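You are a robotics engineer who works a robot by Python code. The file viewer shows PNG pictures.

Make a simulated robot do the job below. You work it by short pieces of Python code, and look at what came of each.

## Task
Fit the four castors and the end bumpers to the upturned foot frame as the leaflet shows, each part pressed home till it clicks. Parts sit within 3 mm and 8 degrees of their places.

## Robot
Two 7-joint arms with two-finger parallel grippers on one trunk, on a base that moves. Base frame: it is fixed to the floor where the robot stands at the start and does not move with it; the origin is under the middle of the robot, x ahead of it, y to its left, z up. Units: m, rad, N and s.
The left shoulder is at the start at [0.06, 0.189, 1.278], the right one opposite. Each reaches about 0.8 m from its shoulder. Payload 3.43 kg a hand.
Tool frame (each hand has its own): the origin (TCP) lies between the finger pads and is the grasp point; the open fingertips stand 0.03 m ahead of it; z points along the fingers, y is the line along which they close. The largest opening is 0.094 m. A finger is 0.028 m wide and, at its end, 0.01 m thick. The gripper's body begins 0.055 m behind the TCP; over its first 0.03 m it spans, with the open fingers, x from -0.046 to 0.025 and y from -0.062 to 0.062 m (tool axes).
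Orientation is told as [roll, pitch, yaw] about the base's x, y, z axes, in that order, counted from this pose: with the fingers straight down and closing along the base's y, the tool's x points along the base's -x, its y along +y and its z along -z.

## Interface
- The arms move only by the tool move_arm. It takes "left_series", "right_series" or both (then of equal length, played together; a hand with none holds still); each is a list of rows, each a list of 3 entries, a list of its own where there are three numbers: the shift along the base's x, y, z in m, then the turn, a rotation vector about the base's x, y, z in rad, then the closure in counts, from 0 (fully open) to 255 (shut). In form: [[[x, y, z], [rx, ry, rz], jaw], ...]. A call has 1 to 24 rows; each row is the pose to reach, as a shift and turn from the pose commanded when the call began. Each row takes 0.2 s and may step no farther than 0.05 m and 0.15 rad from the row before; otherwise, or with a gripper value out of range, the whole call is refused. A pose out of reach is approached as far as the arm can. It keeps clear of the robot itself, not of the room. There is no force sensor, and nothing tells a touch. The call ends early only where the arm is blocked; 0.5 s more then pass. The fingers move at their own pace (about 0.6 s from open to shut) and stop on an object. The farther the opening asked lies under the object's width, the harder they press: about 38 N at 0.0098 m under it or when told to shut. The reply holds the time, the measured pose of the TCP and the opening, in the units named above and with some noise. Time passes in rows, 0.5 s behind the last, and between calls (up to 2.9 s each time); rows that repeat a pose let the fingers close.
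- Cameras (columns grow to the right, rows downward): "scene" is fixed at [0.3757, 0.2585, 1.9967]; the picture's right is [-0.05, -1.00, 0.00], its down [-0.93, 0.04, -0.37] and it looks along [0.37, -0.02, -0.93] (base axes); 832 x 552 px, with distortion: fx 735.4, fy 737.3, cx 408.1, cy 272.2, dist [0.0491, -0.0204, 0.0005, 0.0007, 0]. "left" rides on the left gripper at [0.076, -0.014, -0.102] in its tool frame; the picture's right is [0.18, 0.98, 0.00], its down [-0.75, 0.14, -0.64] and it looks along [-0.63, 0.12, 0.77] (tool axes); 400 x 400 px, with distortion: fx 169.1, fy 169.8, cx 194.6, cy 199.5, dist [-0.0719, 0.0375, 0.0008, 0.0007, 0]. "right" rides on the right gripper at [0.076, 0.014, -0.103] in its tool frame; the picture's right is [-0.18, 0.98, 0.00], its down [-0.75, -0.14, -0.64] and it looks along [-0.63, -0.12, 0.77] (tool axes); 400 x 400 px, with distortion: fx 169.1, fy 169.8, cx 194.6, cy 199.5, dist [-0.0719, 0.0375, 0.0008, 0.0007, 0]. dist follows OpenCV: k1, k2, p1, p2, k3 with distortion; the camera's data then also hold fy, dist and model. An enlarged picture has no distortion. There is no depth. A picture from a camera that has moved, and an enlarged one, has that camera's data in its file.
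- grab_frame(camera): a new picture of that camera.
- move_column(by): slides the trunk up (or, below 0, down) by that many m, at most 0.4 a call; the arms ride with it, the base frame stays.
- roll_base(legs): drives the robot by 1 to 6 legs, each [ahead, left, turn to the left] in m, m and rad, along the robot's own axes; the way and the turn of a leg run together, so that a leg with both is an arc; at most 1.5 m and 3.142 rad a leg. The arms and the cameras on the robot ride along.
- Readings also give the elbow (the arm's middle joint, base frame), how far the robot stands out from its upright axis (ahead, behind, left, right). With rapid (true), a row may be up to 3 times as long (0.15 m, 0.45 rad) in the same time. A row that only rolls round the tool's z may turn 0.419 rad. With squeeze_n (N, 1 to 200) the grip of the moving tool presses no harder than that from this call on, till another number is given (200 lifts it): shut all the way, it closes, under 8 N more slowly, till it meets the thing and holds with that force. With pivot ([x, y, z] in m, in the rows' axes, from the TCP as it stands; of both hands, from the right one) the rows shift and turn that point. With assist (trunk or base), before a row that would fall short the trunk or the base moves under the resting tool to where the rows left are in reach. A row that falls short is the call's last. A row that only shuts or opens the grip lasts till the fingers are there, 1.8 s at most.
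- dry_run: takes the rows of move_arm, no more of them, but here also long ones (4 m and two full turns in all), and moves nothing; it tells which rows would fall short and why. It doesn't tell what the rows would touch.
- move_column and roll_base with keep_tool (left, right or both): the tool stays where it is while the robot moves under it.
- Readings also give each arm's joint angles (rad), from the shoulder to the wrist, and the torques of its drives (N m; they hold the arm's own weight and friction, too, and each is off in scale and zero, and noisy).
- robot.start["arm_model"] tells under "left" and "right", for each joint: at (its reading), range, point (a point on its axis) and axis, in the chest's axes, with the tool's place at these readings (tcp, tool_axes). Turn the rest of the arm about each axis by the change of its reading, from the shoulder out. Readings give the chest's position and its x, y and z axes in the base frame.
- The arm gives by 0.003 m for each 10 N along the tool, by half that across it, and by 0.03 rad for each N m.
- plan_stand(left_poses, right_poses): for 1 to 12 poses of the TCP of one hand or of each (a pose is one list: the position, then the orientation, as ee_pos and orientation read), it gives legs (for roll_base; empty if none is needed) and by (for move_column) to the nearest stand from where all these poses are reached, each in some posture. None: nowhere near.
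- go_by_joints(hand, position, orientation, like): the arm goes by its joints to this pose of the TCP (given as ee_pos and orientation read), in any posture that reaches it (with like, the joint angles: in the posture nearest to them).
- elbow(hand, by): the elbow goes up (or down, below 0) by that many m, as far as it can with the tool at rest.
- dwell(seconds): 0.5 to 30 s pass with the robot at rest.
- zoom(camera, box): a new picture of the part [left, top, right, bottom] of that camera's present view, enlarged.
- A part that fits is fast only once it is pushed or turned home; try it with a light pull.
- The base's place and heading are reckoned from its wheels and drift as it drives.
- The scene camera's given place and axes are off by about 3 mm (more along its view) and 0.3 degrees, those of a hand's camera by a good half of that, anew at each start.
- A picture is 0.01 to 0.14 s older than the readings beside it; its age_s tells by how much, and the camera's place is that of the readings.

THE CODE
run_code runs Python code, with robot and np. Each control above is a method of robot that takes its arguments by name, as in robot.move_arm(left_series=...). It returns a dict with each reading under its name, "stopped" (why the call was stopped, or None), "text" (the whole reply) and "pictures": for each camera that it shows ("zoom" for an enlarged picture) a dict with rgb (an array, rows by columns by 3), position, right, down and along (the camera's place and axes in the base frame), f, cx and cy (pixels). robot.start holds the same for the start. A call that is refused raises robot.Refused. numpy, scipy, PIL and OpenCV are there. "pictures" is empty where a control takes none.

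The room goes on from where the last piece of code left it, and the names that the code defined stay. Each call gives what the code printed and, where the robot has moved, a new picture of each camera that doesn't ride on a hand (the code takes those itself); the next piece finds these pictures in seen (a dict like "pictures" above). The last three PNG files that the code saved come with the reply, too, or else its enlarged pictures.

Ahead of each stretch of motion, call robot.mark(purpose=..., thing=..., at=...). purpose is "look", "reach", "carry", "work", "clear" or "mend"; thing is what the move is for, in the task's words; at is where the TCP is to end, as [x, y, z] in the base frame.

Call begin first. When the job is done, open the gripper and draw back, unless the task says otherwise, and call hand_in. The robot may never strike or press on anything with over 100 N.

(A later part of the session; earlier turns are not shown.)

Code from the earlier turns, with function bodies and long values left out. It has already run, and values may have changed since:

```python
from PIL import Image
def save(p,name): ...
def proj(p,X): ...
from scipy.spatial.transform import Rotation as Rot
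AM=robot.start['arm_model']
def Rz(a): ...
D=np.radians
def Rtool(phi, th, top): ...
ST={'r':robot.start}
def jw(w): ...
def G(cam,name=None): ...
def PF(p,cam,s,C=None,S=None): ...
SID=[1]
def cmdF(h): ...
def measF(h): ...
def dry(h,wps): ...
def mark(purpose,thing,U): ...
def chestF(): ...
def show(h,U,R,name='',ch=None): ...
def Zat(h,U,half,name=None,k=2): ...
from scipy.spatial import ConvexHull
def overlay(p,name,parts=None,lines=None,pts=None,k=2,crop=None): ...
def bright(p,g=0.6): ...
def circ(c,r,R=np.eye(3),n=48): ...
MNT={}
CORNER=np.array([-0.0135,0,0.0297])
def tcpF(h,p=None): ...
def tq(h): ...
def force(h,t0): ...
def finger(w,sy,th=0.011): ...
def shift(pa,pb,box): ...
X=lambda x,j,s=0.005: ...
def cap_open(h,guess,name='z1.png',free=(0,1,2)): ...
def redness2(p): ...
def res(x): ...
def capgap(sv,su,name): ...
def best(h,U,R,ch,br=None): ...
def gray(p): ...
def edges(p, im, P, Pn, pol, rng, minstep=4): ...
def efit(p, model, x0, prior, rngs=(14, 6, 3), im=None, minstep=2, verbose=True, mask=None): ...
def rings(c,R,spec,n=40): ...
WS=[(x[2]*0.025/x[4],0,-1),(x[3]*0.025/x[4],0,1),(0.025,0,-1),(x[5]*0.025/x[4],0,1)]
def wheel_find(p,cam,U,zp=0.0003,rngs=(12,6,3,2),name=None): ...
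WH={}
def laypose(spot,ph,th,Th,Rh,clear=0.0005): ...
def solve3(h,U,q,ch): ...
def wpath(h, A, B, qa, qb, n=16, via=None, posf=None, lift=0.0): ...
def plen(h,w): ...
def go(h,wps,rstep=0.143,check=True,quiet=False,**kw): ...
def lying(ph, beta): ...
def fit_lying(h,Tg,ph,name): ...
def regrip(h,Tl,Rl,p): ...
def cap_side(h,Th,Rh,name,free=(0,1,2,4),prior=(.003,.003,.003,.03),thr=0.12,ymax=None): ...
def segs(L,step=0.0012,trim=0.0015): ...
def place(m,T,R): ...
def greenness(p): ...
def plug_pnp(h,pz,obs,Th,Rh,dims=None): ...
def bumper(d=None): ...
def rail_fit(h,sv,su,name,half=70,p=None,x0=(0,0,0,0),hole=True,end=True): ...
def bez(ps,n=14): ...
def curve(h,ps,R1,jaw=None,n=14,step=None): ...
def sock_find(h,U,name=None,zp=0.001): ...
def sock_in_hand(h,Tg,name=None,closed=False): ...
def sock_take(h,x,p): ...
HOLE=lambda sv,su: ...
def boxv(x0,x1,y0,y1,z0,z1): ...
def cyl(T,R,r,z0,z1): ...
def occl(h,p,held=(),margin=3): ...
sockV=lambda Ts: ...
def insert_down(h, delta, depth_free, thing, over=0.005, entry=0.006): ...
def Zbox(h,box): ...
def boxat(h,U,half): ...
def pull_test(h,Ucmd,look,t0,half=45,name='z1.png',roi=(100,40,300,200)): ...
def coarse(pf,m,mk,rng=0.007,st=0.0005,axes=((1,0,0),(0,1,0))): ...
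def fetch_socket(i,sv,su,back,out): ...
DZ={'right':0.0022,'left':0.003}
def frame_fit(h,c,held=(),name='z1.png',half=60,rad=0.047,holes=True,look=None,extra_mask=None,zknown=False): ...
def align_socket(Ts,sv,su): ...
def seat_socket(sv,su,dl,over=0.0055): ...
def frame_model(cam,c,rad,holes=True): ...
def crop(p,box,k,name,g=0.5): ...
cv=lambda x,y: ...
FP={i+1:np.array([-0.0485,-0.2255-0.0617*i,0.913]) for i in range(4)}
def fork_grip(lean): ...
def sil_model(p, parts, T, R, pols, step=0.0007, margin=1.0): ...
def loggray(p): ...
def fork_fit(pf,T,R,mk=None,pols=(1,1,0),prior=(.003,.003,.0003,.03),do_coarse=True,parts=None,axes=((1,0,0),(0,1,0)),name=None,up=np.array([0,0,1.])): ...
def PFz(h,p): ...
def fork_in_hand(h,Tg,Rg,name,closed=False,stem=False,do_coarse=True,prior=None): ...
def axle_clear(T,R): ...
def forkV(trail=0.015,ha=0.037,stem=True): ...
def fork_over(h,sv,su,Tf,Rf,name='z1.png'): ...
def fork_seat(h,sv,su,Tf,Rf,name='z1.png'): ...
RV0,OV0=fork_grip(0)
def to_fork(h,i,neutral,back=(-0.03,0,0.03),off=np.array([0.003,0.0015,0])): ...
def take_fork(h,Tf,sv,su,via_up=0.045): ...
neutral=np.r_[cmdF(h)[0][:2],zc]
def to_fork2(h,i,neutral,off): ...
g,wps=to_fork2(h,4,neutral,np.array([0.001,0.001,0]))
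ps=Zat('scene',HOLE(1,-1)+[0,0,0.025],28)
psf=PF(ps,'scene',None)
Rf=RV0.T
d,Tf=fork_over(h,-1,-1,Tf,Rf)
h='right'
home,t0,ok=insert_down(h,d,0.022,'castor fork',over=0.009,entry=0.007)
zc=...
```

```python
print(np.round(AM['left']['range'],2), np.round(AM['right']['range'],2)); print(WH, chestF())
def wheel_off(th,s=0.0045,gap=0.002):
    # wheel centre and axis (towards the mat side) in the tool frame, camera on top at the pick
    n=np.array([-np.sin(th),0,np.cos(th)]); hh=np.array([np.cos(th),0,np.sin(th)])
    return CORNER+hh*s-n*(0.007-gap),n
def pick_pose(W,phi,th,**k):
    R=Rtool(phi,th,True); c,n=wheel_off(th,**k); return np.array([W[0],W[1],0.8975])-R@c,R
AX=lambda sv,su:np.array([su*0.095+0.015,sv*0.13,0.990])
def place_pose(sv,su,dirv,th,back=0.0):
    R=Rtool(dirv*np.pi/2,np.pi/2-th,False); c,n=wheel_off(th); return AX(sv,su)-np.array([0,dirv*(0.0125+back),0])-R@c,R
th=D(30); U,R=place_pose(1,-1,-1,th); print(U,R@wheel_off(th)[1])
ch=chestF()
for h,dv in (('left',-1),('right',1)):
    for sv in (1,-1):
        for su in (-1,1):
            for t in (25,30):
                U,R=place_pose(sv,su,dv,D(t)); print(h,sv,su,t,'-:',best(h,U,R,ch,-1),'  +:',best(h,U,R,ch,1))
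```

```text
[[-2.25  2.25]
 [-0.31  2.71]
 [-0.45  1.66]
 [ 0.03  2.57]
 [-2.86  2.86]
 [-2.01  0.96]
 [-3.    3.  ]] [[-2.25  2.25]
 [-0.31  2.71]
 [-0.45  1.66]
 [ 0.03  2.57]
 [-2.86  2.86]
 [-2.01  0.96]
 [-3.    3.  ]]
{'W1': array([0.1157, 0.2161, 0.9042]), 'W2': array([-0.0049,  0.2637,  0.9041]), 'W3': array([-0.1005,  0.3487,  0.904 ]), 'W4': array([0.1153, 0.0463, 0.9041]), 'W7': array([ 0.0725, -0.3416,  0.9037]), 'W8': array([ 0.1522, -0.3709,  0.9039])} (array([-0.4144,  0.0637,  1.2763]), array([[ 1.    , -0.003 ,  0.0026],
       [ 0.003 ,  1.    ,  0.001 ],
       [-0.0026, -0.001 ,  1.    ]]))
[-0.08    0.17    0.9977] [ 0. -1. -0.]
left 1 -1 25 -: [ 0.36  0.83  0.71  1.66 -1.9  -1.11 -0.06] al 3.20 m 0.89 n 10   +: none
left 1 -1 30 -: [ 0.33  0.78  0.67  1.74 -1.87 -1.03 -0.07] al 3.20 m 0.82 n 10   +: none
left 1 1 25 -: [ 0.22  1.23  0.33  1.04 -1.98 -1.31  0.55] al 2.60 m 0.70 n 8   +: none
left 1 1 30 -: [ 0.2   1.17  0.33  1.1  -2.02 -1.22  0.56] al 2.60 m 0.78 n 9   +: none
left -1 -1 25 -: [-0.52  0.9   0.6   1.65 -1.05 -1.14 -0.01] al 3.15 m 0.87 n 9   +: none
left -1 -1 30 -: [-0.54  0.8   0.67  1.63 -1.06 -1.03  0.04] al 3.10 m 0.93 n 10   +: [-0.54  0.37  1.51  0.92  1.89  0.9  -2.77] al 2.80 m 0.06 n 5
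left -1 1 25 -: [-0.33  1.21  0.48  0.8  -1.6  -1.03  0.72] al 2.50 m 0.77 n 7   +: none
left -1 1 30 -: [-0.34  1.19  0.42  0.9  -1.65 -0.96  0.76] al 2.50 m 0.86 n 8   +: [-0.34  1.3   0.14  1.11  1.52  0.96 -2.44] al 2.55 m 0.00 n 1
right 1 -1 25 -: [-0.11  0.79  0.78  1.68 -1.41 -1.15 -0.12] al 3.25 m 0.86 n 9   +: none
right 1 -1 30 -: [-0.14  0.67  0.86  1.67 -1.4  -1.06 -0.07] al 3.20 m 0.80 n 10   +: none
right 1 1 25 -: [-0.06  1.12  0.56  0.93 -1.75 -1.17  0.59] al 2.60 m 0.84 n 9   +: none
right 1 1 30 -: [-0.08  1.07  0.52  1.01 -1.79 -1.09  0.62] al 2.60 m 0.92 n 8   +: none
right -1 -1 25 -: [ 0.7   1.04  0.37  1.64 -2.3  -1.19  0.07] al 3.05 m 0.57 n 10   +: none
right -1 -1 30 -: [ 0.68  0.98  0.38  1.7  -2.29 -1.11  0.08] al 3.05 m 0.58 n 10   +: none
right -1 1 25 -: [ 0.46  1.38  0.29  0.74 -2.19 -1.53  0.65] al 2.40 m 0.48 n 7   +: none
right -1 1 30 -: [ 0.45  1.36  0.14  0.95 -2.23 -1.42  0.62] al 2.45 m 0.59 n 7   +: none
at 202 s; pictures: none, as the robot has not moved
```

```python
WW={1:(0.1157,0.2161),2:(-0.0049,0.2637),3:(-0.1005,0.3487),4:(0.1153,0.0463),5:(0.0,0.02),6:(0.009,-0.23),7:(0.0725,-0.3416),8:(0.1522,-0.3709)}
for h,ws,phs in (('left',(1,2,3,4,5),(-20,0,45,90,135,180)),('right',(4,5,6,7,8),(0,-45,-90,-135,180))):
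    for w in ws:
        for ph in phs:
            U,R=pick_pose(WW[w],D(ph),D(28)); print(h,w,ph,'-:',best(h,U,R,ch,-1),'  +:',best(h,U,R,ch,1))
```

```text
left 1 -20 -: [-0.    0.61  1.15  0.99 -1.15 -0.18 -2.31] al 2.75 m 0.51 n 9   +: [-0.    0.67  1.01  1.12  2.22  0.2   0.6 ] al 2.80 m 0.64 n 10
left 1 0 -: [-0.1   0.53  1.31  0.85  0.77 -0.07  2.46] al 2.70 m 0.34 n 6   +: [-0.1   0.53  1.31  0.85 -2.37  0.07 -0.68] al 2.70 m 0.34 n 6
left 1 45 -: [-0.27  0.79  0.89  1.02  1.95 -0.46  2.14] al 2.70 m 0.77 n 11   +: [-0.27  1.08  0.24  1.52 -1.5   0.42 -0.65] al 2.85 m 0.54 n 11
left 1 90 -: [-0.29  1.25  0.2   1.1   2.5  -0.85  2.35] al 2.55 m 0.36 n 8   +: [-0.29  1.25  0.2   1.1  -0.64  0.85 -0.79] al 2.55 m 0.11 n 3
left 1 135 -: none   +: none
left 1 180 -: none   +: none
left 2 -20 -: [ 0.18  0.99  0.28  2.13 -0.37 -0.72  2.94] al 3.40 m 0.06 n 4   +: [0.18 0.38 1.29 1.44 2.57 0.45 0.05] al 3.10 m 0.29 n 10
left 2 0 -: none   +: none
left 2 45 -: [-0.22  0.32  1.43  1.2   1.36 -0.42  2.74] al 2.95 m 0.23 n 7   +: [-0.22  0.54  1.05  1.51 -2.08  0.47 -0.08] al 3.10 m 0.49 n 10
left 2 90 -: [-0.26  0.59  1.14  1.07  2.3  -0.65  2.58] al 2.80 m 0.42 n 10   +: [-0.26  1.13  0.05  1.87 -1.16  0.52 -0.18] al 3.05 m 0.44 n 10
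left 2 135 -: [-0.14  1.12  0.22  1.47  2.73 -0.79  2.86] al 2.80 m 0.13 n 10   +: [-0.14  1.12  0.22  1.47 -0.41  0.79 -0.29] al 2.80 m 0.17 n 4
left 2 180 -: none   +: [ 0.02  1.15  0.23  1.31 -0.02  0.93 -0.01] al 2.70 m 0.03 n 1
left 3 -20 -: [ 0.69  0.86  0.57  2.12 -0.62 -0.77  2.63] al 3.55 m 0.37 n 9   +: [ 0.69  0.38  1.25  1.66  2.32  0.59 -0.25] al 3.30 m 0.37 n 11
left 3 0 -: [ 0.56  0.99  0.42  2.29 -0.3  -1.    2.8 ] al 3.70 m 0.20 n 10   +: [ 0.56  0.23  1.46  1.62  2.7   0.63 -0.14] al 3.30 m 0.16 n 10
left 3 45 -: [ 0.13  1.03  0.35  2.32  0.35 -0.99 -2.74] al 3.70 m 0.25 n 10   +: [ 0.13  0.25  1.43  1.62 -2.63  0.62  0.17] al 3.30 m 0.23 n 10
left 3 90 -: [-0.03  0.95  0.36  2.09  1.14 -0.54 -2.62] al 3.40 m 0.38 n 8   +: [-0.03  0.52  1.06  1.62 -1.66  0.49  0.13] al 3.20 m 0.47 n 11
left 3 135 -: [ 0.07  0.4   1.43  0.98  2.59 -0.75  2.76] al 2.80 m 0.23 n 7   +: [ 0.07  1.02  0.22  1.91 -0.87  0.48  0.02] al 3.15 m 0.48 n 10
left 3 180 -: none   +: [ 0.26  1.04  0.24  1.72 -0.21  0.62 -0.06] al 3.00 m 0.34 n 7
left 4 -20 -: [-0.43  0.73  1.05  0.87  1.65 -0.04  1.56] al 2.65 m 0.61 n 6   +: [-0.43  0.73  1.05  0.87 -1.49  0.04 -1.58] al 2.65 m 0.61 n 9
left 4 0 -: [-0.51  0.85  0.79  1.06  1.59 -0.23  2.  ] al 2.70 m 0.87 n 11   +: [-0.51  0.85  0.79  1.06 -1.55  0.23 -1.14] al 2.70 m 0.73 n 11
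left 4 45 -: [-0.61  1.17  0.35  1.03  2.31 -0.68  2.08] al 2.55 m 0.55 n 8   +: [-0.61  1.35 -0.04  1.3  -0.88  0.64 -1.  ] al 2.60 m 0.32 n 8
left 4 90 -: [-0.58  1.65  0.03  0.42  2.73 -1.34  2.31] al 2.10 m 0.14 n 4   +: none
left 4 135 -: none   +: none
left 4 180 -: none   +: none
left 5 -20 -: [-0.65  0.43  1.34  1.08  0.67 -0.23  2.75] al 2.85 m 0.25 n 5   +: [-0.65  0.43  1.34  1.08 -2.48  0.23 -0.39] al 2.85 m 0.32 n 9
left 5 0 -: [-0.74  0.53  1.19  1.13  1.33 -0.33  2.51] al 2.85 m 0.47 n 9   +: [-0.74  0.6   1.05  1.25 -1.95  0.35 -0.49] al 2.90 m 0.61 n 10
left 5 45 -: [-0.82  0.81  0.87  1.03  2.26 -0.66  2.37] al 2.70 m 0.60 n 11   +: [-0.82  1.12  0.18  1.55 -1.05  0.57 -0.56] al 2.85 m 0.39 n 11
left 5 90 -: [-0.76  1.2   0.29  1.05  2.72 -0.98  2.63] al 2.55 m 0.15 n 7   +: none
left 5 135 -: none   +: none
left 5 180 -: none   +: none
right 4 0 -: [-0.44  0.8   0.82  1.12  1.29 -0.21  2.25] al 2.75 m 0.75 n 11   +: [-0.44  0.8   0.82  1.12 -1.85  0.21 -0.89] al 2.75 m 0.75 n 11
right 4 -45 -: [-0.55  1.18  0.23  1.24  2.18 -0.59  2.18] al 2.65 m 0.68 n 9   +: [-0.55  1.18  0.23  1.24 -0.96  0.59 -0.96] al 2.65 m 0.37 n 9
right 4 -90 -: [-0.53  1.55 -0.09  0.83  2.68 -1.15  2.36] al 2.30 m 0.18 n 6   +: none
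right 4 -135 -: none   +: none
right 4 180 -: none   +: none
right 5 0 -: [-0.52  0.29  1.5   1.11  0.9  -0.3   2.73] al 2.90 m 0.16 n 4   +: [-0.52  0.42  1.26  1.32 -2.44  0.37 -0.19] al 3.00 m 0.40 n 10
right 5 -45 -: [-0.66  0.55  1.19  1.05  2.04 -0.55  2.46] al 2.80 m 0.47 n 10   +: [-0.66  1.03  0.24  1.78 -1.53  0.49 -0.19] al 3.05 m 0.47 n 10
right 5 -90 -: [-0.61  1.03  0.41  1.31  2.56 -0.78  2.68] al 2.75 m 0.30 n 10   +: [-0.61  1.22  0.03  1.56 -0.61  0.73 -0.42] al 2.80 m 0.23 n 6
right 5 -135 -: none   +: none
right 5 180 -: none   +: none
right 6 0 -: [ 0.38  0.29  1.46  1.19 -0.59 -0.32 -2.92] al 2.95 m 0.09 n 3   +: [0.38 0.36 1.35 1.29 2.63 0.36 0.15] al 3.00 m 0.23 n 9
right 6 -45 -: [ 0.11  0.36  1.37  1.22  0.99 -0.36  2.8 ] al 2.95 m 0.20 n 5   +: [ 0.11  0.51  1.11  1.43 -2.34  0.42 -0.14] al 3.05 m 0.52 n 10
right 6 -90 -: [ 0.01  0.6   1.13  1.08  2.13 -0.59  2.49] al 2.80 m 0.51 n 10   +: [ 0.01  0.95  0.4   1.65 -1.32  0.51 -0.29] al 3.00 m 0.45 n 10
right 6 -135 -: [ 0.07  1.08  0.32  1.35  2.62 -0.8   2.73] al 2.75 m 0.24 n 10   +: [ 0.07  1.08  0.32  1.35 -0.52  0.8  -0.41] al 2.75 m 0.16 n 4
right 6 180 -: none   +: none
right 7 0 -: [ 0.59  0.7   1.01  1.05 -1.47 -0.26 -2.2 ] al 2.75 m 0.65 n 11   +: [0.59 0.76 0.86 1.18 1.85 0.27 0.75] al 2.80 m 0.69 n 11
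right 7 -45 -: [ 0.39  0.65  1.08  1.02  1.24 -0.2   2.27] al 2.75 m 0.58 n 10   +: [ 0.39  0.71  0.94  1.15 -2.12  0.22 -0.65] al 2.80 m 0.72 n 10
right 7 -90 -: [ 0.26  1.01  0.49  1.19  2.1  -0.55  2.24] al 2.70 m 0.76 n 10   +: [ 0.26  1.14  0.21  1.4  -1.11  0.53 -0.81] al 2.75 m 0.43 n 10
right 7 -135 -: [ 0.28  1.31  0.26  0.83  2.65 -1.05  2.39] al 2.40 m 0.21 n 6   +: none
right 7 180 -: none   +: none
right 8 0 -: [ 0.55  1.12  0.39  1.09 -1.99 -0.27 -1.63] al 2.60 m 0.84 n 9   +: [0.55 1.12 0.39 1.09 1.15 0.27 1.52] al 2.60 m 0.69 n 9
right 8 -45 -: [ 0.38  1.07  0.49  1.04  2.   -0.21  1.5 ] al 2.60 m 0.87 n 9   +: [ 0.38  1.07  0.49  1.04 -1.14  0.21 -1.64] al 2.60 m 0.75 n 9
right 8 -90 -: [ 0.28  1.42  0.04  0.94  2.41 -0.74  1.85] al 2.40 m 0.45 n 6   +: [ 0.28  1.42  0.04  0.94 -0.73  0.74 -1.29] al 2.40 m 0.22 n 6
right 8 -135 -: none   +: none
right 8 180 -: none   +: none
at 202 s; pictures: none, as the robot has not moved
```

```python
g=G('right','z1.png')
p5=Zat('scene',np.array([-0.03,0.05,0.904]),25); pf5=PF(p5,'scene',None)
def part_wheel(pf,U,mk,name,k=1,rngs=(12,6,3,2)):
    x=efit(pf,lambda x:rings(x,np.eye(3),WS,n=80),U,[.004,.004,.0001],rngs=rngs,mask=mk)
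    overlay(bright(pf),name,lines=[circ(x,r) for r,_,_ in WS]+[circ(x-[0,0,0.0135],0.025)],pts=efit.pts,k=k); return x
def boxmask(pf,boxes,margin=3):
    Es=[ConvexHull(proj(pf,boxv(*b))).equations for b in boxes]
    return lambda q:np.all([(q@E[:,:2].T+E[:,2]).max(1)>margin for E in Es],0)
x5=part_wheel(pf5,np.array([-0.03,0.05,0.904]),boxmask(pf5,[(-0.0575,-0.031,-0.12,0.12,0.92,0.945)],6),'z2.png'); print(x5)
pr=Zat('right',np.array([0.0,-0.15,0.904]),45); save(bright(pr),'z3.png')
```

```text
efit d [-0.03  1.71 -0.01] n 48 / 320 med px 0.17
[-0.03    0.0517  0.904 ]
at 202 s; pictures: z1.png, z2.png, z3.png
```

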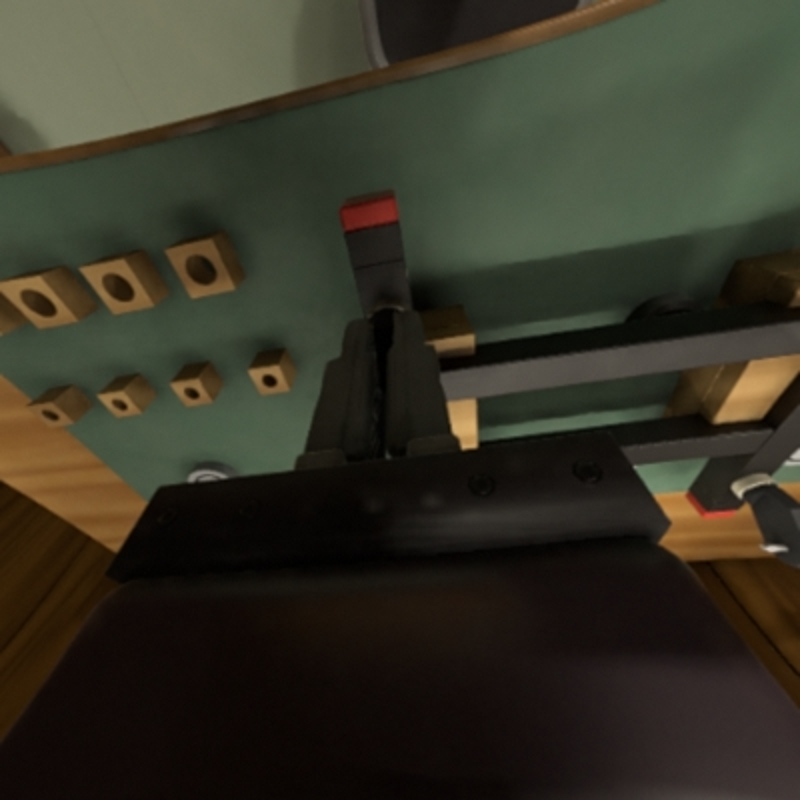

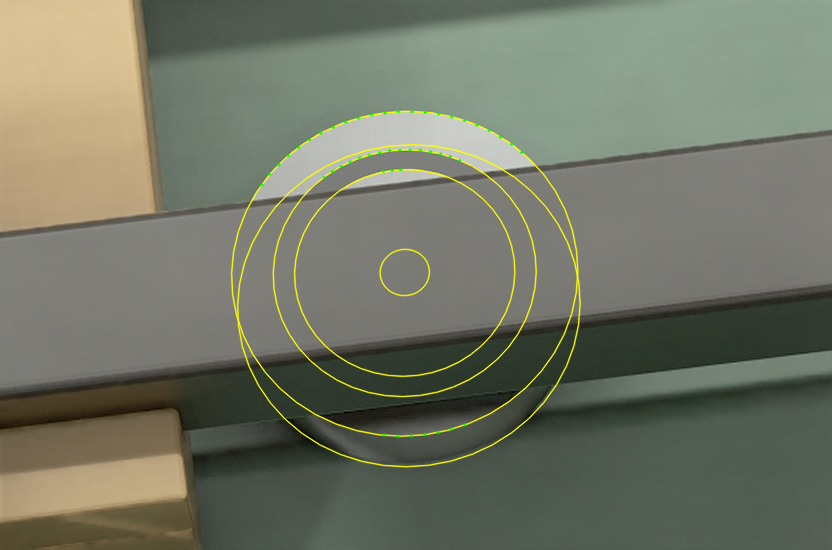

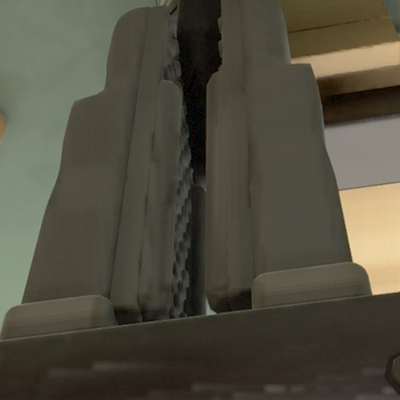

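```python
def camBox(h,a=0.016,b=0.016,back=0.035,front=0.004):
    T,Rm=MNT[h]; return boxv(-a,a,-b,b,-back,front)@Rm.T+T
def hand_parts(h,w):
    P={}
    for s in(-1,1):
        P['tip%d'%s]=boxv(-0.014,0.014,s*w/2,s*(w/2+0.010),0.012,0.030); P['fin%d'%s]=boxv(-0.014,0.014,s*w/2,s*(w/2+0.0165),-0.055,0.012)
    P['body']=boxv(-0.046,0.025,-0.062,0.062,-0.085,-0.055); P['body2']=boxv(-0.046,0.04,-0.062,0.062,-0.12,-0.085)
    P['wrist']=cyl(np.zeros(3),np.eye(3),0.045,-0.25,-0.12); P['cam']=camBox(h)
    sg=1 if h=='right' else -1; P['mount']=boxv(0.03,0.095,sg*0.014-0.014,sg*0.014+0.014,-0.145,-0.115)
    return P
out=[]
for h,nm in (('right','z1.png'),('left','z2.png')):
    U,R=measF(h); ps=Zat('scene',U+R@[0.04,0,-0.1],60); psf=PF(ps,'scene',None); P=hand_parts(h,ST['r'][h+'_gripper_width'])
    overlay(bright(psf,0.6),nm,[P[k]@R.T+U for k in ('body','cam','mount','tip1','tip-1')],k=1)
U,R=measF('right'); pl=Zat('left',U+R@[0.03,0,-0.06],45); plf=PF(pl,'left',SID[0]); P=hand_parts('right',0.009)
G('left','z3.png')
```

```text
at 202 s; pictures: z1.png, z2.png, z3.png
```

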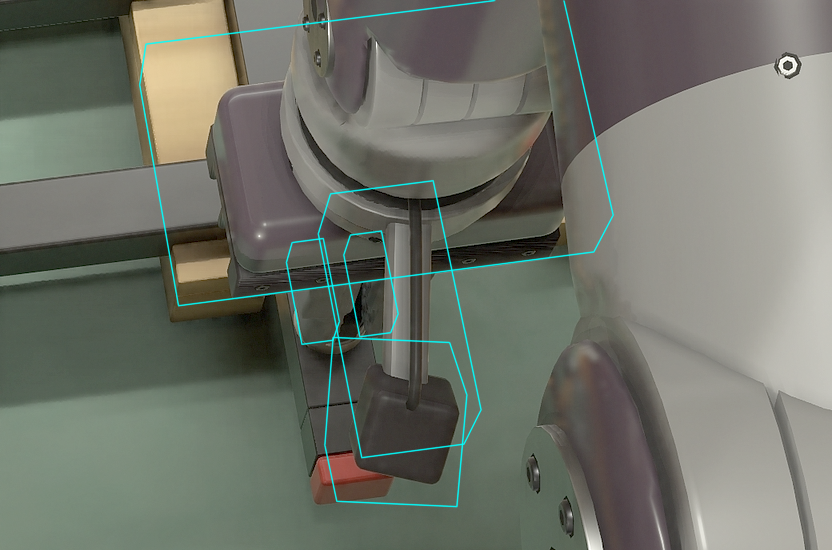

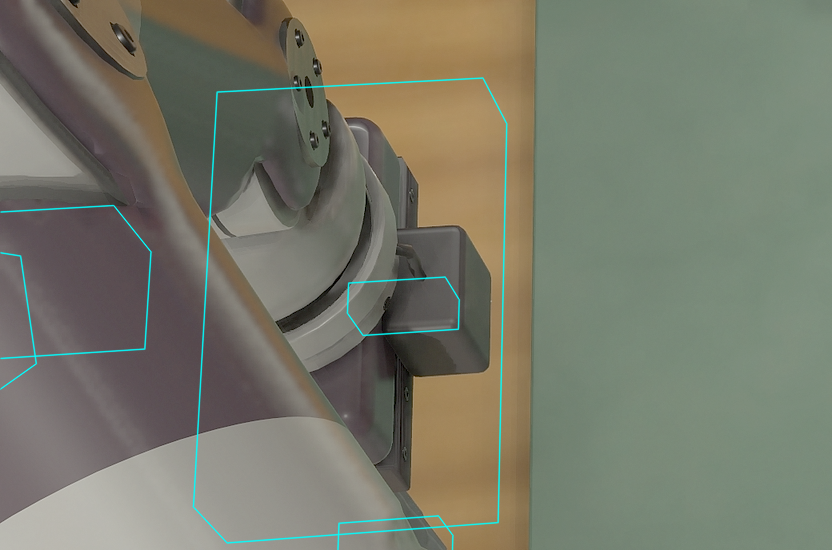

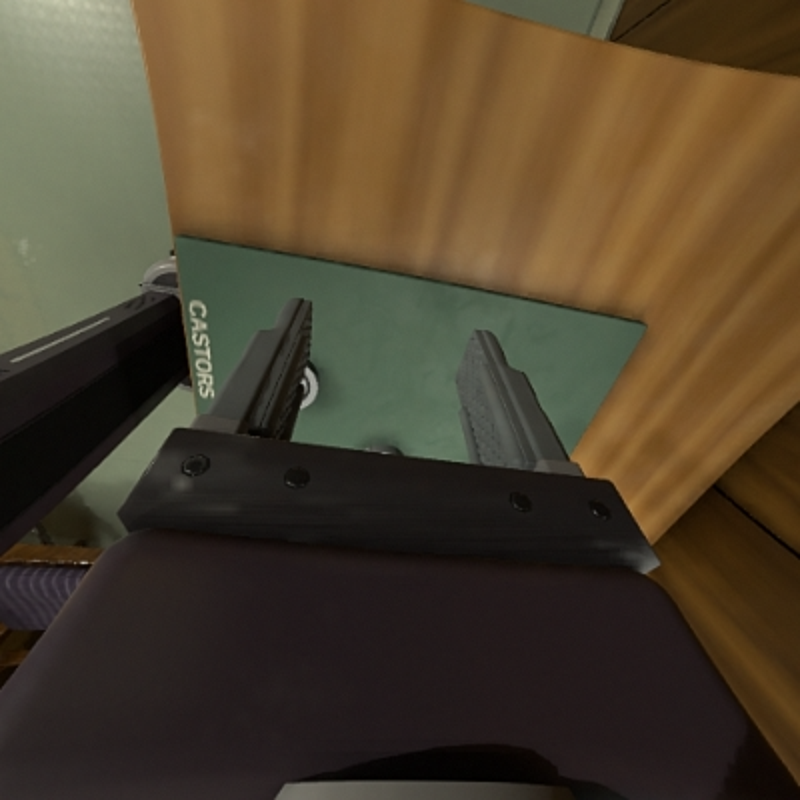

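```python
def boxpts(x0,x1,y0,y1,z0,z1,st=0.004):
    ax=[np.linspace(min(a,b),max(a,b),max(2,int(np.ceil(abs(b-a)/st))+1)) for a,b in((x0,x1),(y0,y1),(z0,z1))]
    Gd=np.stack(np.meshgrid(*ax,indexing='ij'),-1); m=np.zeros(Gd.shape[:3],bool); m[[0,-1]]=True; m[:,[0,-1]]=True; m[:,:,[0,-1]]=True
    return Gd[m]
def cylpts(c,Rm,r,z0,z1,st=0.004,caps=True):
    o=[circ(c+Rm[:,2]*z,r,Rm,int(2*np.pi*r/st)) for z in np.linspace(z0,z1,max(2,int(abs(z1-z0)/st)+1))]
    if caps: o+=[circ(c+Rm[:,2]*z,rr,Rm,max(4,int(2*np.pi*rr/st))) for z in(z0,z1) for rr in np.arange(st,r,st)]
    return np.vstack(o)
_HP={}
def hand_pts(h,w):
    k=(h,round(w,3))
    if k not in _HP:
        P={}
        P['fing']=np.vstack([boxpts(-0.014,0.014,s*w/2,s*(w/2+0.010),0.012,0.030,0.002) for s in(-1,1)]+[boxpts(-0.014,0.014,s*w/2,s*(w/2+0.016),-0.055,0.012,0.003) for s in(-1,1)])
        P['body']=np.vstack([boxpts(-0.046,0.025,-0.062,0.062,-0.085,-0.055,0.006),boxpts(-0.046,0.04,-0.055,0.055,-0.12,-0.085,0.008),cylpts(np.zeros(3),np.eye(3),0.043,-0.25,-0.12,0.01)])
        T,Rm=MNT[h]; sg=1 if h=='right' else -1
        P['cam']=np.vstack([boxpts(-0.015,0.015,-0.015,0.015,-0.03,0.003,0.006)@Rm.T+T,boxpts(0.03,0.095,sg*0.012-0.01,sg*0.012+0.01,-0.145,-0.115,0.008)])
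        _HP[k]=P
    return _HP[k]
def frameN(n):
    n=np.array(n,float); y=np.array([0,1.,0]); y=y-n*(y@n)
    if np.linalg.norm(y)<0.2: y=np.array([1.,0,0])-n*n[0]
    y/=np.linalg.norm(y); return np.c_[np.cross(y,n),y,n]
def sdbox(P,b):
    b=np.array(b,float).reshape(3,2); b.sort(1); q=np.abs(P-b.mean(1))-(b[:,1]-b[:,0])/2
    return np.linalg.norm(np.maximum(q,0),axis=1)+np.minimum(q.max(1),0)
def sdcyl(P,c,ax,r,hl):
    d=P-c; z=d@ax; q=np.c_[np.linalg.norm(d-z[:,None]*ax,axis=1)-r,np.abs(z)-hl]
    return np.linalg.norm(np.maximum(q,0),axis=1)+np.minimum(q.max(1),0)
EZ=np.array([0,0,1.]);EV=np.array([0,1.,0])
LOOSE={1:(0.1157,0.2161),2:(-0.0049,0.2637),3:(-0.1005,0.3487),4:(0.1153,0.0463),5:(-0.030,0.0517),6:(0.009,-0.146),7:(0.0725,-0.3416),8:(0.1522,-0.3709)}
FITTED=[]
def obstacles(skip=()):
    O={'mat':lambda P:P[:,2]-0.8905}
    def B(n,*b): O[n]=lambda P,b=b:sdbox(P,b)
    def C(n,*a): O[n]=lambda P,a=a:sdcyl(P,*a)
    for sv in(-1,1):
        B('rail%d'%sv,-0.168,0.168,sv*0.1175,sv*0.1425,0.92,0.945); B('bar%d'%sv,sv*0.0325,sv*0.0575,-0.12,0.12,0.92,0.945)
        B('block%d'%sv,-0.072,0.072,sv*0.088,sv*0.116,0.89,0.92)
        for su in(-1,1):
            B('stop%d%d'%(sv,su),su*0.0585,su*0.072,sv*0.088,sv*0.116,0.89,0.94)
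            o=HOLE(sv,su); C('sock%d%d'%(sv,su),o+[0,0,0.007],EZ,0.012,0.007)
            B('fork%d%d'%(sv,su),o[0]-0.012,o[0]+0.0285,o[1]-0.005,o[1]+0.005,0.959,1.002); C('axle%d%d'%(sv,su),AX(sv,su),EV,0.003,0.017)
    for i in FP:
        B('hold%d'%i,FP[i][0]-0.012,FP[i][0]+0.012,FP[i][1]-0.012,FP[i][1]+0.012,0.89,0.913)
    B('holds2',-0.14,-0.1,-0.43,-0.22,0.89,0.915)
    for k,W in LOOSE.items(): C('W%d'%k,np.r_[W,0.8975],EZ,0.025,0.007)
    for sv,su,dv in FITTED: C('F%d%d%d'%(sv,su,dv),AX(sv,su)-EV*dv*0.0125,EV,0.025,0.007)
    O['leaf']=lambda P:np.where((P[:,1]>-0.37)&(P[:,1]<0.066),((0.205+(P[:,2]-0.89)*np.tan(D(30)))-P[:,0])*np.cos(D(30)),1.0)
    B('shelf',0.16,0.6,-1,1,1.268,1.31); B('sheets',0.07,0.3,-0.04,0.56,1.285,1.31)
    return {k:v for k,v in O.items() if k not in skip}
def clear(h,poses,w,held=None,skip=(),lim=0.012,quiet=False):
    O=obstacles(skip); res={}
    for i,ps in enumerate(poses):
        U,R=ps[0],ps[1]; ww=w[i] if np.ndim(w) else w; P=dict(hand_pts(h,ww))
        if held is not None: P['wheel']=cylpts(held[0],frameN(held[1]),0.025,-0.007,0.007,0.003)
        for pn,Q in P.items():
            Q=Q@R.T+U
            for on,f in O.items():
                d=f(Q).min()
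                if d<lim and d<res.get((pn,on),(1,))[0]: res[(pn,on)]=(d,i)
    if not quiet: print('  clear:',', '.join('%s-%s %.1f@%d'%(a,b,d*1000,i) for (a,b),(d,i) in sorted(res.items(),key=lambda x:x[1][0])) or 'all over %d mm'%(lim*1000))
    return res
h='right'
# first grip on W6: fingers lean 12 deg towards the rail
th=D(12); R6=Rtool(-np.pi/2,-th,True)
far=np.array([-0.014,0,0.030]); low=np.array([0.014,0,0.030])
print(R6@far,R6@low)
zT=0.8925-(R6@low)[2]; vfar=-0.1425-0.0018+(0.92-(zT+(R6@far)[2]))*np.tan(th); U6=np.array([0.009,vfar-(R6@far)[1],zT]); print(U6,'far corner',U6+R6@far)
clear(h,[(U6,R6)],0.060); show(h,U6,R6,'W6 first')
U6b,R6b=pick_pose((0.016,-0.205),D(-90),D(28)); clear(h,[(U6b,R6b)],0.058); show(h,U6b,R6b,'W6 second'); print(U6b)
for dv,sv,su,hh in((1,-1,-1,'right'),(1,1,-1,'right'),(-1,-1,-1,'left'),(-1,1,-1,'left'),(1,1,1,'right'),(-1,-1,1,'left'),(1,-1,1,'right'),(-1,1,1,'left')):
    FITTED=[(a,b,c) for a in(-1,1) for b in(-1,1) for c in(-1,1) if (a,b,c)!=(sv,su,dv)]
    print(hh,sv,su); clear(hh,[place_pose(sv,su,dv,D(28),b) for b in(0,0.03)],0.062,lim=0.025)
FITTED=[]
```

```text
[ 0.      0.0199 -0.0264] [-0.     -0.0075 -0.0323]
[ 0.009  -0.1596  0.9248] far corner [ 0.009  -0.1397  0.8983]
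  clear: fing-rail-1 2.0@0, fing-mat 2.0@0, fing-W6 5.0@0
W6 first right 20
    [ 0.21  0.38  1.58  0.58  0.34  0.66 -2.05] al 2.55 m 0.07 e 0.0001 0.000
    [ 0.21  0.49  1.25  0.96  0.42  0.52 -2.15] al 2.70 m 0.40 e 0.0001 0.000
    [ 0.21  0.69  0.82  1.34  0.57  0.39 -2.31] al 2.85 m 0.57 e 0.0001 0.000
    [ 0.21  1.12 -0.03  1.91  0.85  0.27 -2.61] al 3.00 m 0.39 e 0.0001 0.000
    [ 0.21  0.38  1.58  0.58 -2.8  -0.66  1.09] al 2.55 m 0.06 e 0.0002 0.000
    [ 0.21  0.49  1.25  0.96 -2.72 -0.52  0.99] al 2.70 m 0.14 e 0.0002 0.000
    [ 0.21  0.69  0.82  1.34 -2.57 -0.39  0.83] al 2.85 m 0.29 e 0.0002 0.000
    [ 0.21  1.12 -0.03  1.91 -2.29 -0.27  0.53] al 3.00 m 0.43 e 0.0002 0.000
  clear: fing-mat 1.5@0, body-fork-11 5.0@0, body-sock-11 5.0@0, body-rail-1 7.0@0, fing-hold1 9.5@0
W6 second right 20
    [-0.06  0.46  1.62  0.47 -0.74  0.77 -0.92] al 2.55 m 0.04 e 0.0001 0.000
    [-0.06  0.54  1.31  0.85 -0.86  0.67 -0.76] al 2.70 m 0.29 e 0.0001 0.000
    [-0.06  0.71  0.9   1.24 -1.03  0.58 -0.55] al 2.85 m 0.38 e 0.0001 0.000
    [-0.06  1.05  0.22  1.73 -1.26  0.52 -0.29] al 3.00 m 0.44 e 0.0001 0.000
    [-0.06  0.46  1.62  0.47  2.4  -0.77  2.22] al 2.55 m 0.04 e 0.0001 0.000
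    [-0.06  0.54  1.31  0.85  2.28 -0.67  2.38] al 2.70 m 0.35 e 0.0001 0.000
    [-0.06  0.71  0.9   1.24  2.11 -0.58  2.59] al 2.85 m 0.41 e 0.0001 0.000
    [-0.06  1.05  0.22  1.73  1.89 -0.52  2.86] al 3.00 m 0.15 e 0.0001 0.000
[ 0.016  -0.1985  0.9251]
right -1 -1
  clear: fing-fork-1-1 4.5@0, fing-F-1-1-1 14.0@0, fing-sock-1-1 17.6@0
right 1 -1
  clear: cam-F-1-1-1 -2.2@1, cam-axle-1-1 3.7@1, fing-fork1-1 4.5@0, cam-fork-1-1 12.3@1, fing-F1-1-1 14.0@0, fing-sock1-1 17.6@0, cam-stop-1-1 20.0@1, body-F-1-1-1 20.7@1, cam-sock-1-1 21.8@1, cam-F-1-11 22.8@1
left -1 -1
  clear: cam-F1-11 -2.2@1, cam-axle1-1 3.7@1, fing-fork-1-1 4.5@0, cam-fork1-1 12.3@1, fing-F-1-11 14.0@0, fing-sock-1-1 17.6@0, cam-stop1-1 19.7@1, body-F1-11 20.7@1, cam-sock1-1 21.8@1, cam-F1-1-1 22.8@1
left 1 -1
  clear: fing-fork1-1 4.5@0, fing-F1-11 14.0@0, fing-sock1-1 17.6@0
right 1 1
  clear: cam-F-11-1 -2.2@1, cam-axle-11 3.7@1, fing-fork11 4.5@0, cam-fork-11 12.3@1, fing-F11-1 14.0@0, fing-sock11 17.6@0, cam-stop-11 19.2@1, body-F-11-1 20.7@1, cam-sock-11 21.8@1, cam-bar1 22.1@0, cam-F-111 22.8@1
left -1 1
  clear: cam-F111 -2.2@1, cam-axle11 3.7@1, fing-fork-11 4.5@0, cam-fork11 12.3@1, fing-F-111 14.0@0, fing-sock-11 17.6@0, cam-stop11 19.4@1, body-F111 20.7@1, cam-sock11 21.8@1, cam-bar1 22.5@0, cam-F11-1 22.8@1
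right -1 1
  clear: fing-fork-11 4.5@0, fing-F-11-1 14.0@0, fing-sock-11 17.6@0
left 1 1
  clear: fing-fork11 4.5@0, fing-F111 14.0@0, fing-sock11 17.6@0
at 202 s; pictures: none, as the robot has not moved
```

```python
h='right'
def slerp(Ra,Rb,t): return Rot.from_rotvec(Rot.from_matrix(Rb@Ra.T).as_rotvec()*t).as_matrix()@Ra
def sm(t,a=0,b=1): return float(np.clip((t-a)/(b-a),0,1))
OFF=np.array([0.002,0.0,0.0])
neutral=np.r_[cmdF(h)[0][:2],zc]; Ra=cmdF(h)[1]
hov=U6+OFF+[0,-0.005,0.028]-[0,0,DZ[h]]
n=20; P=bez([neutral,neutral+[-0.004,0,0.075],neutral+[0.0,-0.02,0.06],hov+[-0.02,-0.02,0.11],hov+[0,-0.005,0.05],hov],n)
wps=[(p_,slerp(Ra,R6,sm((k+1)/n,0.15,0.85)),jw(0.03+0.032*sm((k+1)/n,0.2,0.7)),0.02 if k<2 else 0.04) for k,p_ in enumerate(P)]
clear(h,[(w[0]-OFF+[0,0,DZ[h]],w[1]) for w in wps],[0.094*(1-w[2]/255) for w in wps],lim=0.015)
dry(h,[(w[0],w[1]) for w in wps])
```

```text
clear: fing-rail-1 2.2@19, fing-axle-1-1 2.5@0, fing-fork-1-1 8.0@1
right dry: every row is in reach
at 202 s; pictures: scene
```

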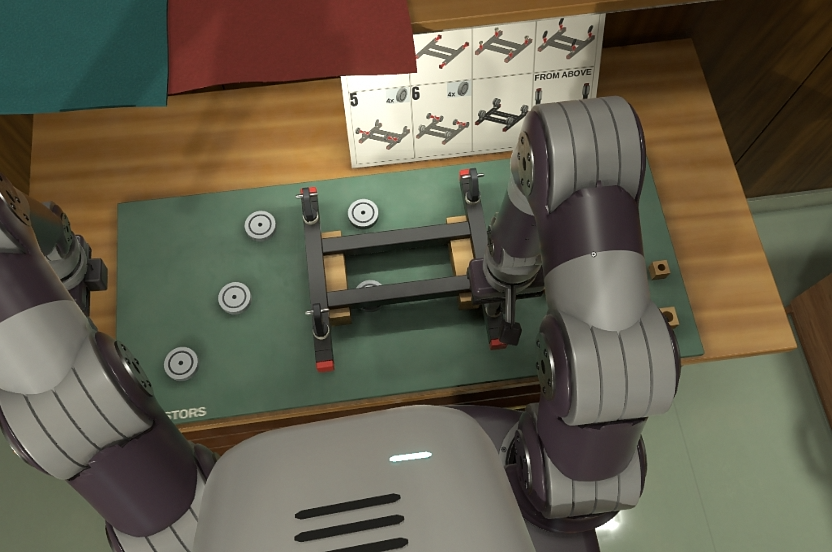

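```python
h='right'
hov=U6+OFF+[0,-0.010,0.026]-[0,0,DZ[h]]
n=20; P=bez([neutral,neutral+[-0.006,0,0.075],neutral+[0.0,-0.02,0.06],hov+[-0.02,-0.025,0.11],hov+[0,-0.008,0.05],hov],n)
wps=[(p_,slerp(Ra,R6,sm((k+1)/n,0.15,0.85)),jw(0.03+0.032*sm((k+1)/n,0.2,0.7)),0.02 if k<2 else 0.04) for k,p_ in enumerate(P)]
clear(h,[(w[0]-OFF+[0,0,DZ[h]],w[1]) for w in wps],[0.094*(1-w[2]/255) for w in wps],lim=0.015)
mark('clear','castor fork',neutral+[0,0,0.035])
go(h,[(neutral,None,255,0.01),(None,None,jw(0.03))],quiet=True)
mark('reach','wheel',hov)
go(h,wps)
G(h,'z1.png'); p=Zat(h,np.array([0.009,-0.146,0.91]),55,'z2.png')
```

```text
clear: fing-axle-1-1 2.9@0, fing-rail-1 7.2@19, fing-fork-1-1 7.9@1
right at [ 0.0092 -0.1697  0.9506] err [-1.8 -0.   2.1] mrad [5. 3. 2.] w 0.0621 q [ 0.24  0.58  0.87  1.34  0.5   0.45 -2.26] tq [0.92, -12.83, -7.3, -2.46, 0.04, 0.13, -0.06] elb [-0.11 -0.19  1.39]
at 206 s; pictures: scene, z1.png, z2.png
```

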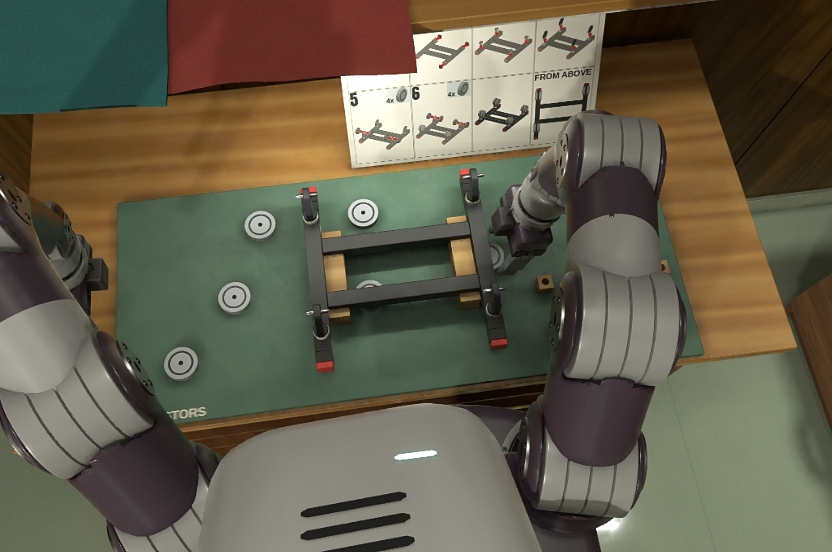

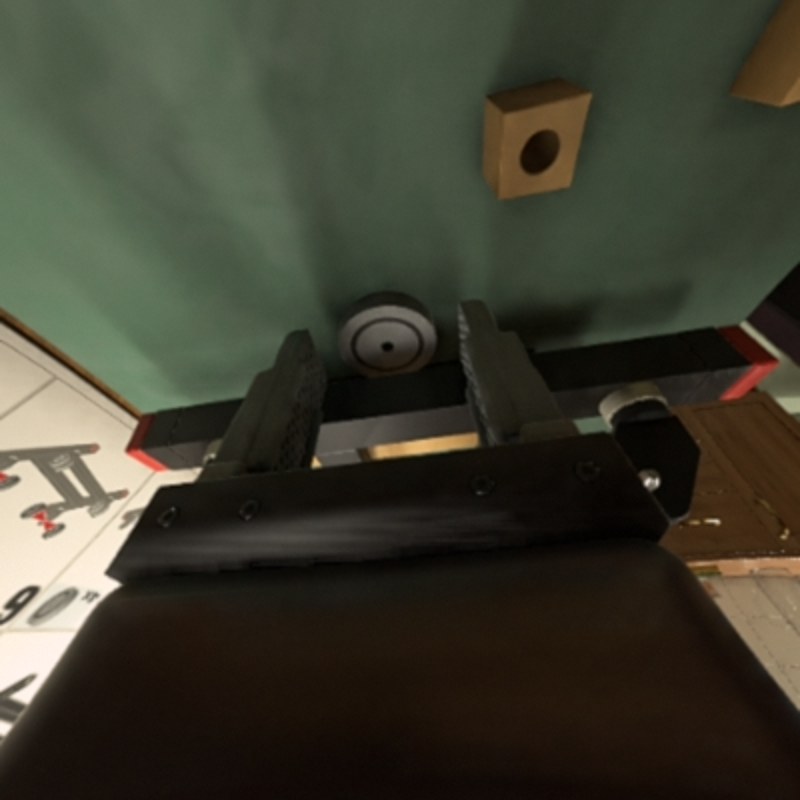

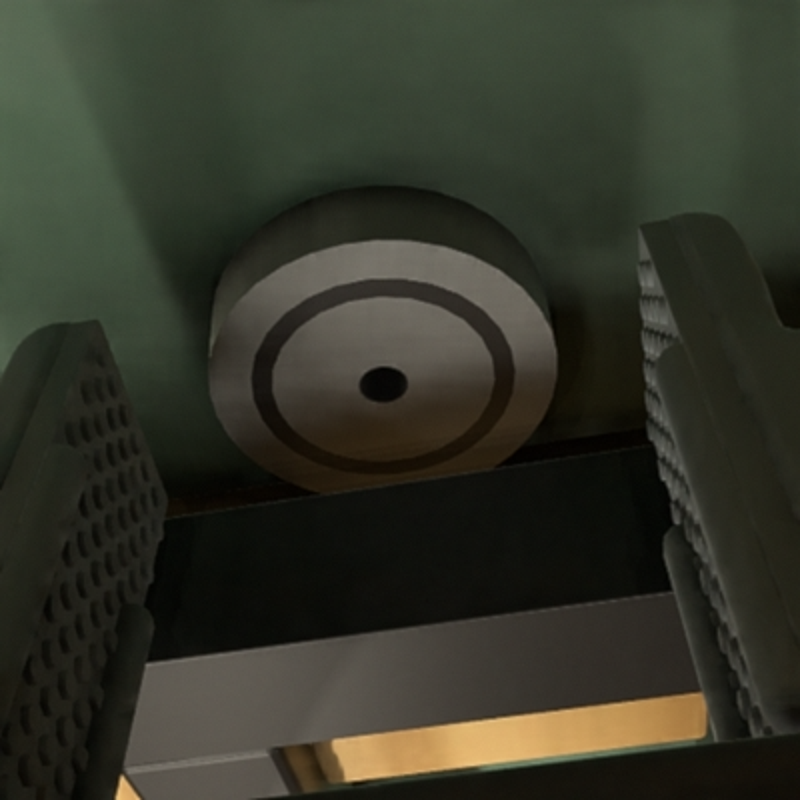

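```python
h='right'
p=Zat(h,np.array([0.009,-0.146,0.91]),50); pf=PF(p,h,SID[0]); U,R=tcpF(h,p); mk=occl(h,p)
bm=boxmask(pf,[(-0.16,0.16,-0.1425,-0.1175,0.92,0.945)],4)
x=efit(pf,lambda x:rings(x,np.eye(3),WS,n=60),np.array([0.011,-0.146,0.904]),[.004,.004,.003],rngs=(12,6,3,2),mask=lambda q:mk(q)&bm(q),im=loggray(pf),minstep=1.5); pts=efit.pts
print('wheel',x,'tcp',U,'cmd',cmdF(h)[0])
m=segs([((-0.03,-0.1425,0.92),(0.05,-0.1425,0.92),(0,0,-1),0),((-0.03,-0.1425,0.945),(0.05,-0.1425,0.945),(0,0,1),1),((-0.03,-0.1175,0.945),(0.05,-0.1175,0.945),(0,1,0),0)])
y=efit(pf,lambda y:place(m,np.array([0,y[0],y[1]+x[2]-0.904]),Rz(y[2])),np.zeros(3),[.003,.0005,.01],rngs=(8,4,2),mask=mk,im=loggray(pf),minstep=1.5); print('rail',y)
overlay(bright(pf,0.55),'z1.png',lines=[circ(x,r) for r,_,_ in WS]+[circ(x-[0,0,0.0135],0.025)],pts=np.vstack([pts,efit.pts]))
print('centre out of rail by',-(x[1]+0.1425-y[0]))
```

```text
efit d [0.52 0.09 0.73] n 218 / 240 med px 0.39
wheel [ 0.0115 -0.1459  0.9047] tcp [ 0.0091 -0.1695  0.9508] cmd [ 0.011  -0.1696  0.9486]
efit d [ 2.37 -2.24 -3.88] n 107 / 195 med px 0.08
rail [ 0.0024 -0.0022 -0.0039]
centre out of rail by 0.0057718644719447106
at 206 s; pictures: z1.png
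```

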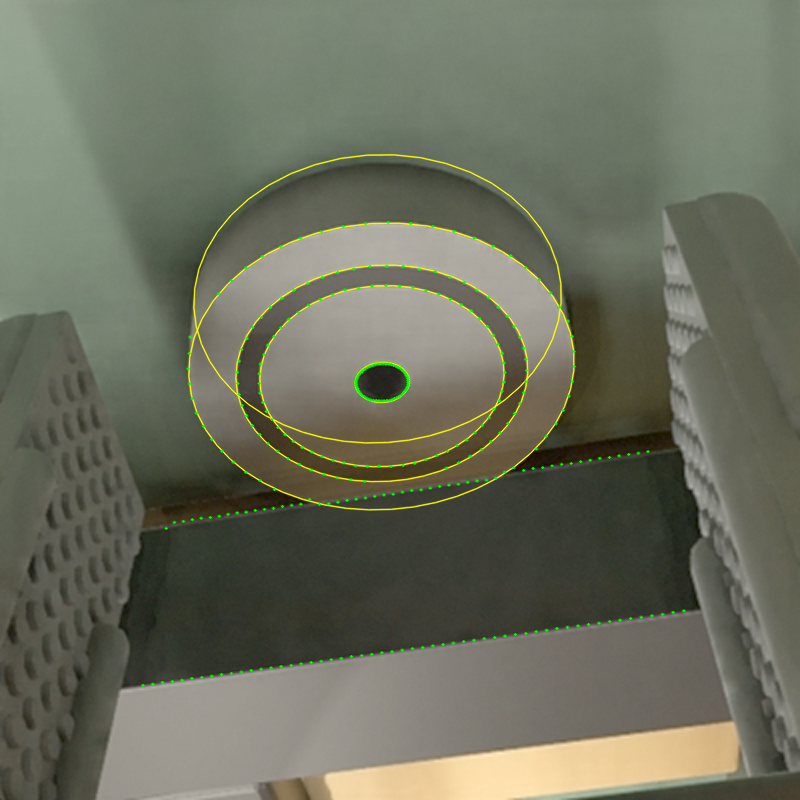

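```python
def arc_model(c,r,a0,a1,n=30):
    t=np.linspace(a0,a1,n); O=np.c_[np.cos(t),np.sin(t),0*t]; return c+r*O,np.c_[-np.sin(t),np.cos(t),0*t],O,np.zeros(n)
for k in range(2):
    p=Zat(h,np.array([0.011,-0.150,0.904]),33); pf=PF(p,h,SID[0]); U,R=tcpF(h,p); mk=occl(h,p); bm=boxmask(pf,[(-0.16,0.16,-0.1425,-0.1175,0.92,0.945)],6)
    x=efit(pf,lambda x:rings(x,np.eye(3),WS,n=60),np.array([0.011,-0.146,0.904]),[.004,.004,.003],rngs=(12,6,3,2),mask=lambda q:mk(q)&bm(q),im=loggray(pf),minstep=1.5)
    t=efit(pf,lambda t:arc_model(x-[0,0,t[0]],0.025,D(-150),D(-30)),[0.012],[.003],rngs=(8,4,2),im=loggray(pf),minstep=1.0); print('thick',t,x,x-U)
overlay(bright(pf,0.5),'z1.png',lines=[circ(x-[0,0,t[0]],0.025)],pts=efit.pts)
ph=Zat(h,np.array([-0.046,-0.225,0.905]),45); phf=PF(ph,h,SID[0]); save(bright(ph,0.6),'z2.png'); Image.open('z2.png').resize((1200,1200),Image.BICUBIC).save('z2.png')
```

```text
efit d [0.49 0.21 0.74] n 218 / 240 med px 0.37
efit d [-0.1] n 30 / 30 med px 0.20
thick [0.0119] [ 0.0115 -0.1458  0.9047] [ 0.0024  0.0237 -0.0461]
efit d [0.49 0.21 0.74] n 218 / 240 med px 0.38
efit d [-0.09] n 30 / 30 med px 0.23
thick [0.0119] [ 0.0115 -0.1458  0.9047] [ 0.0024  0.0237 -0.0461]
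at 206 s; pictures: z1.png, z2.png
```

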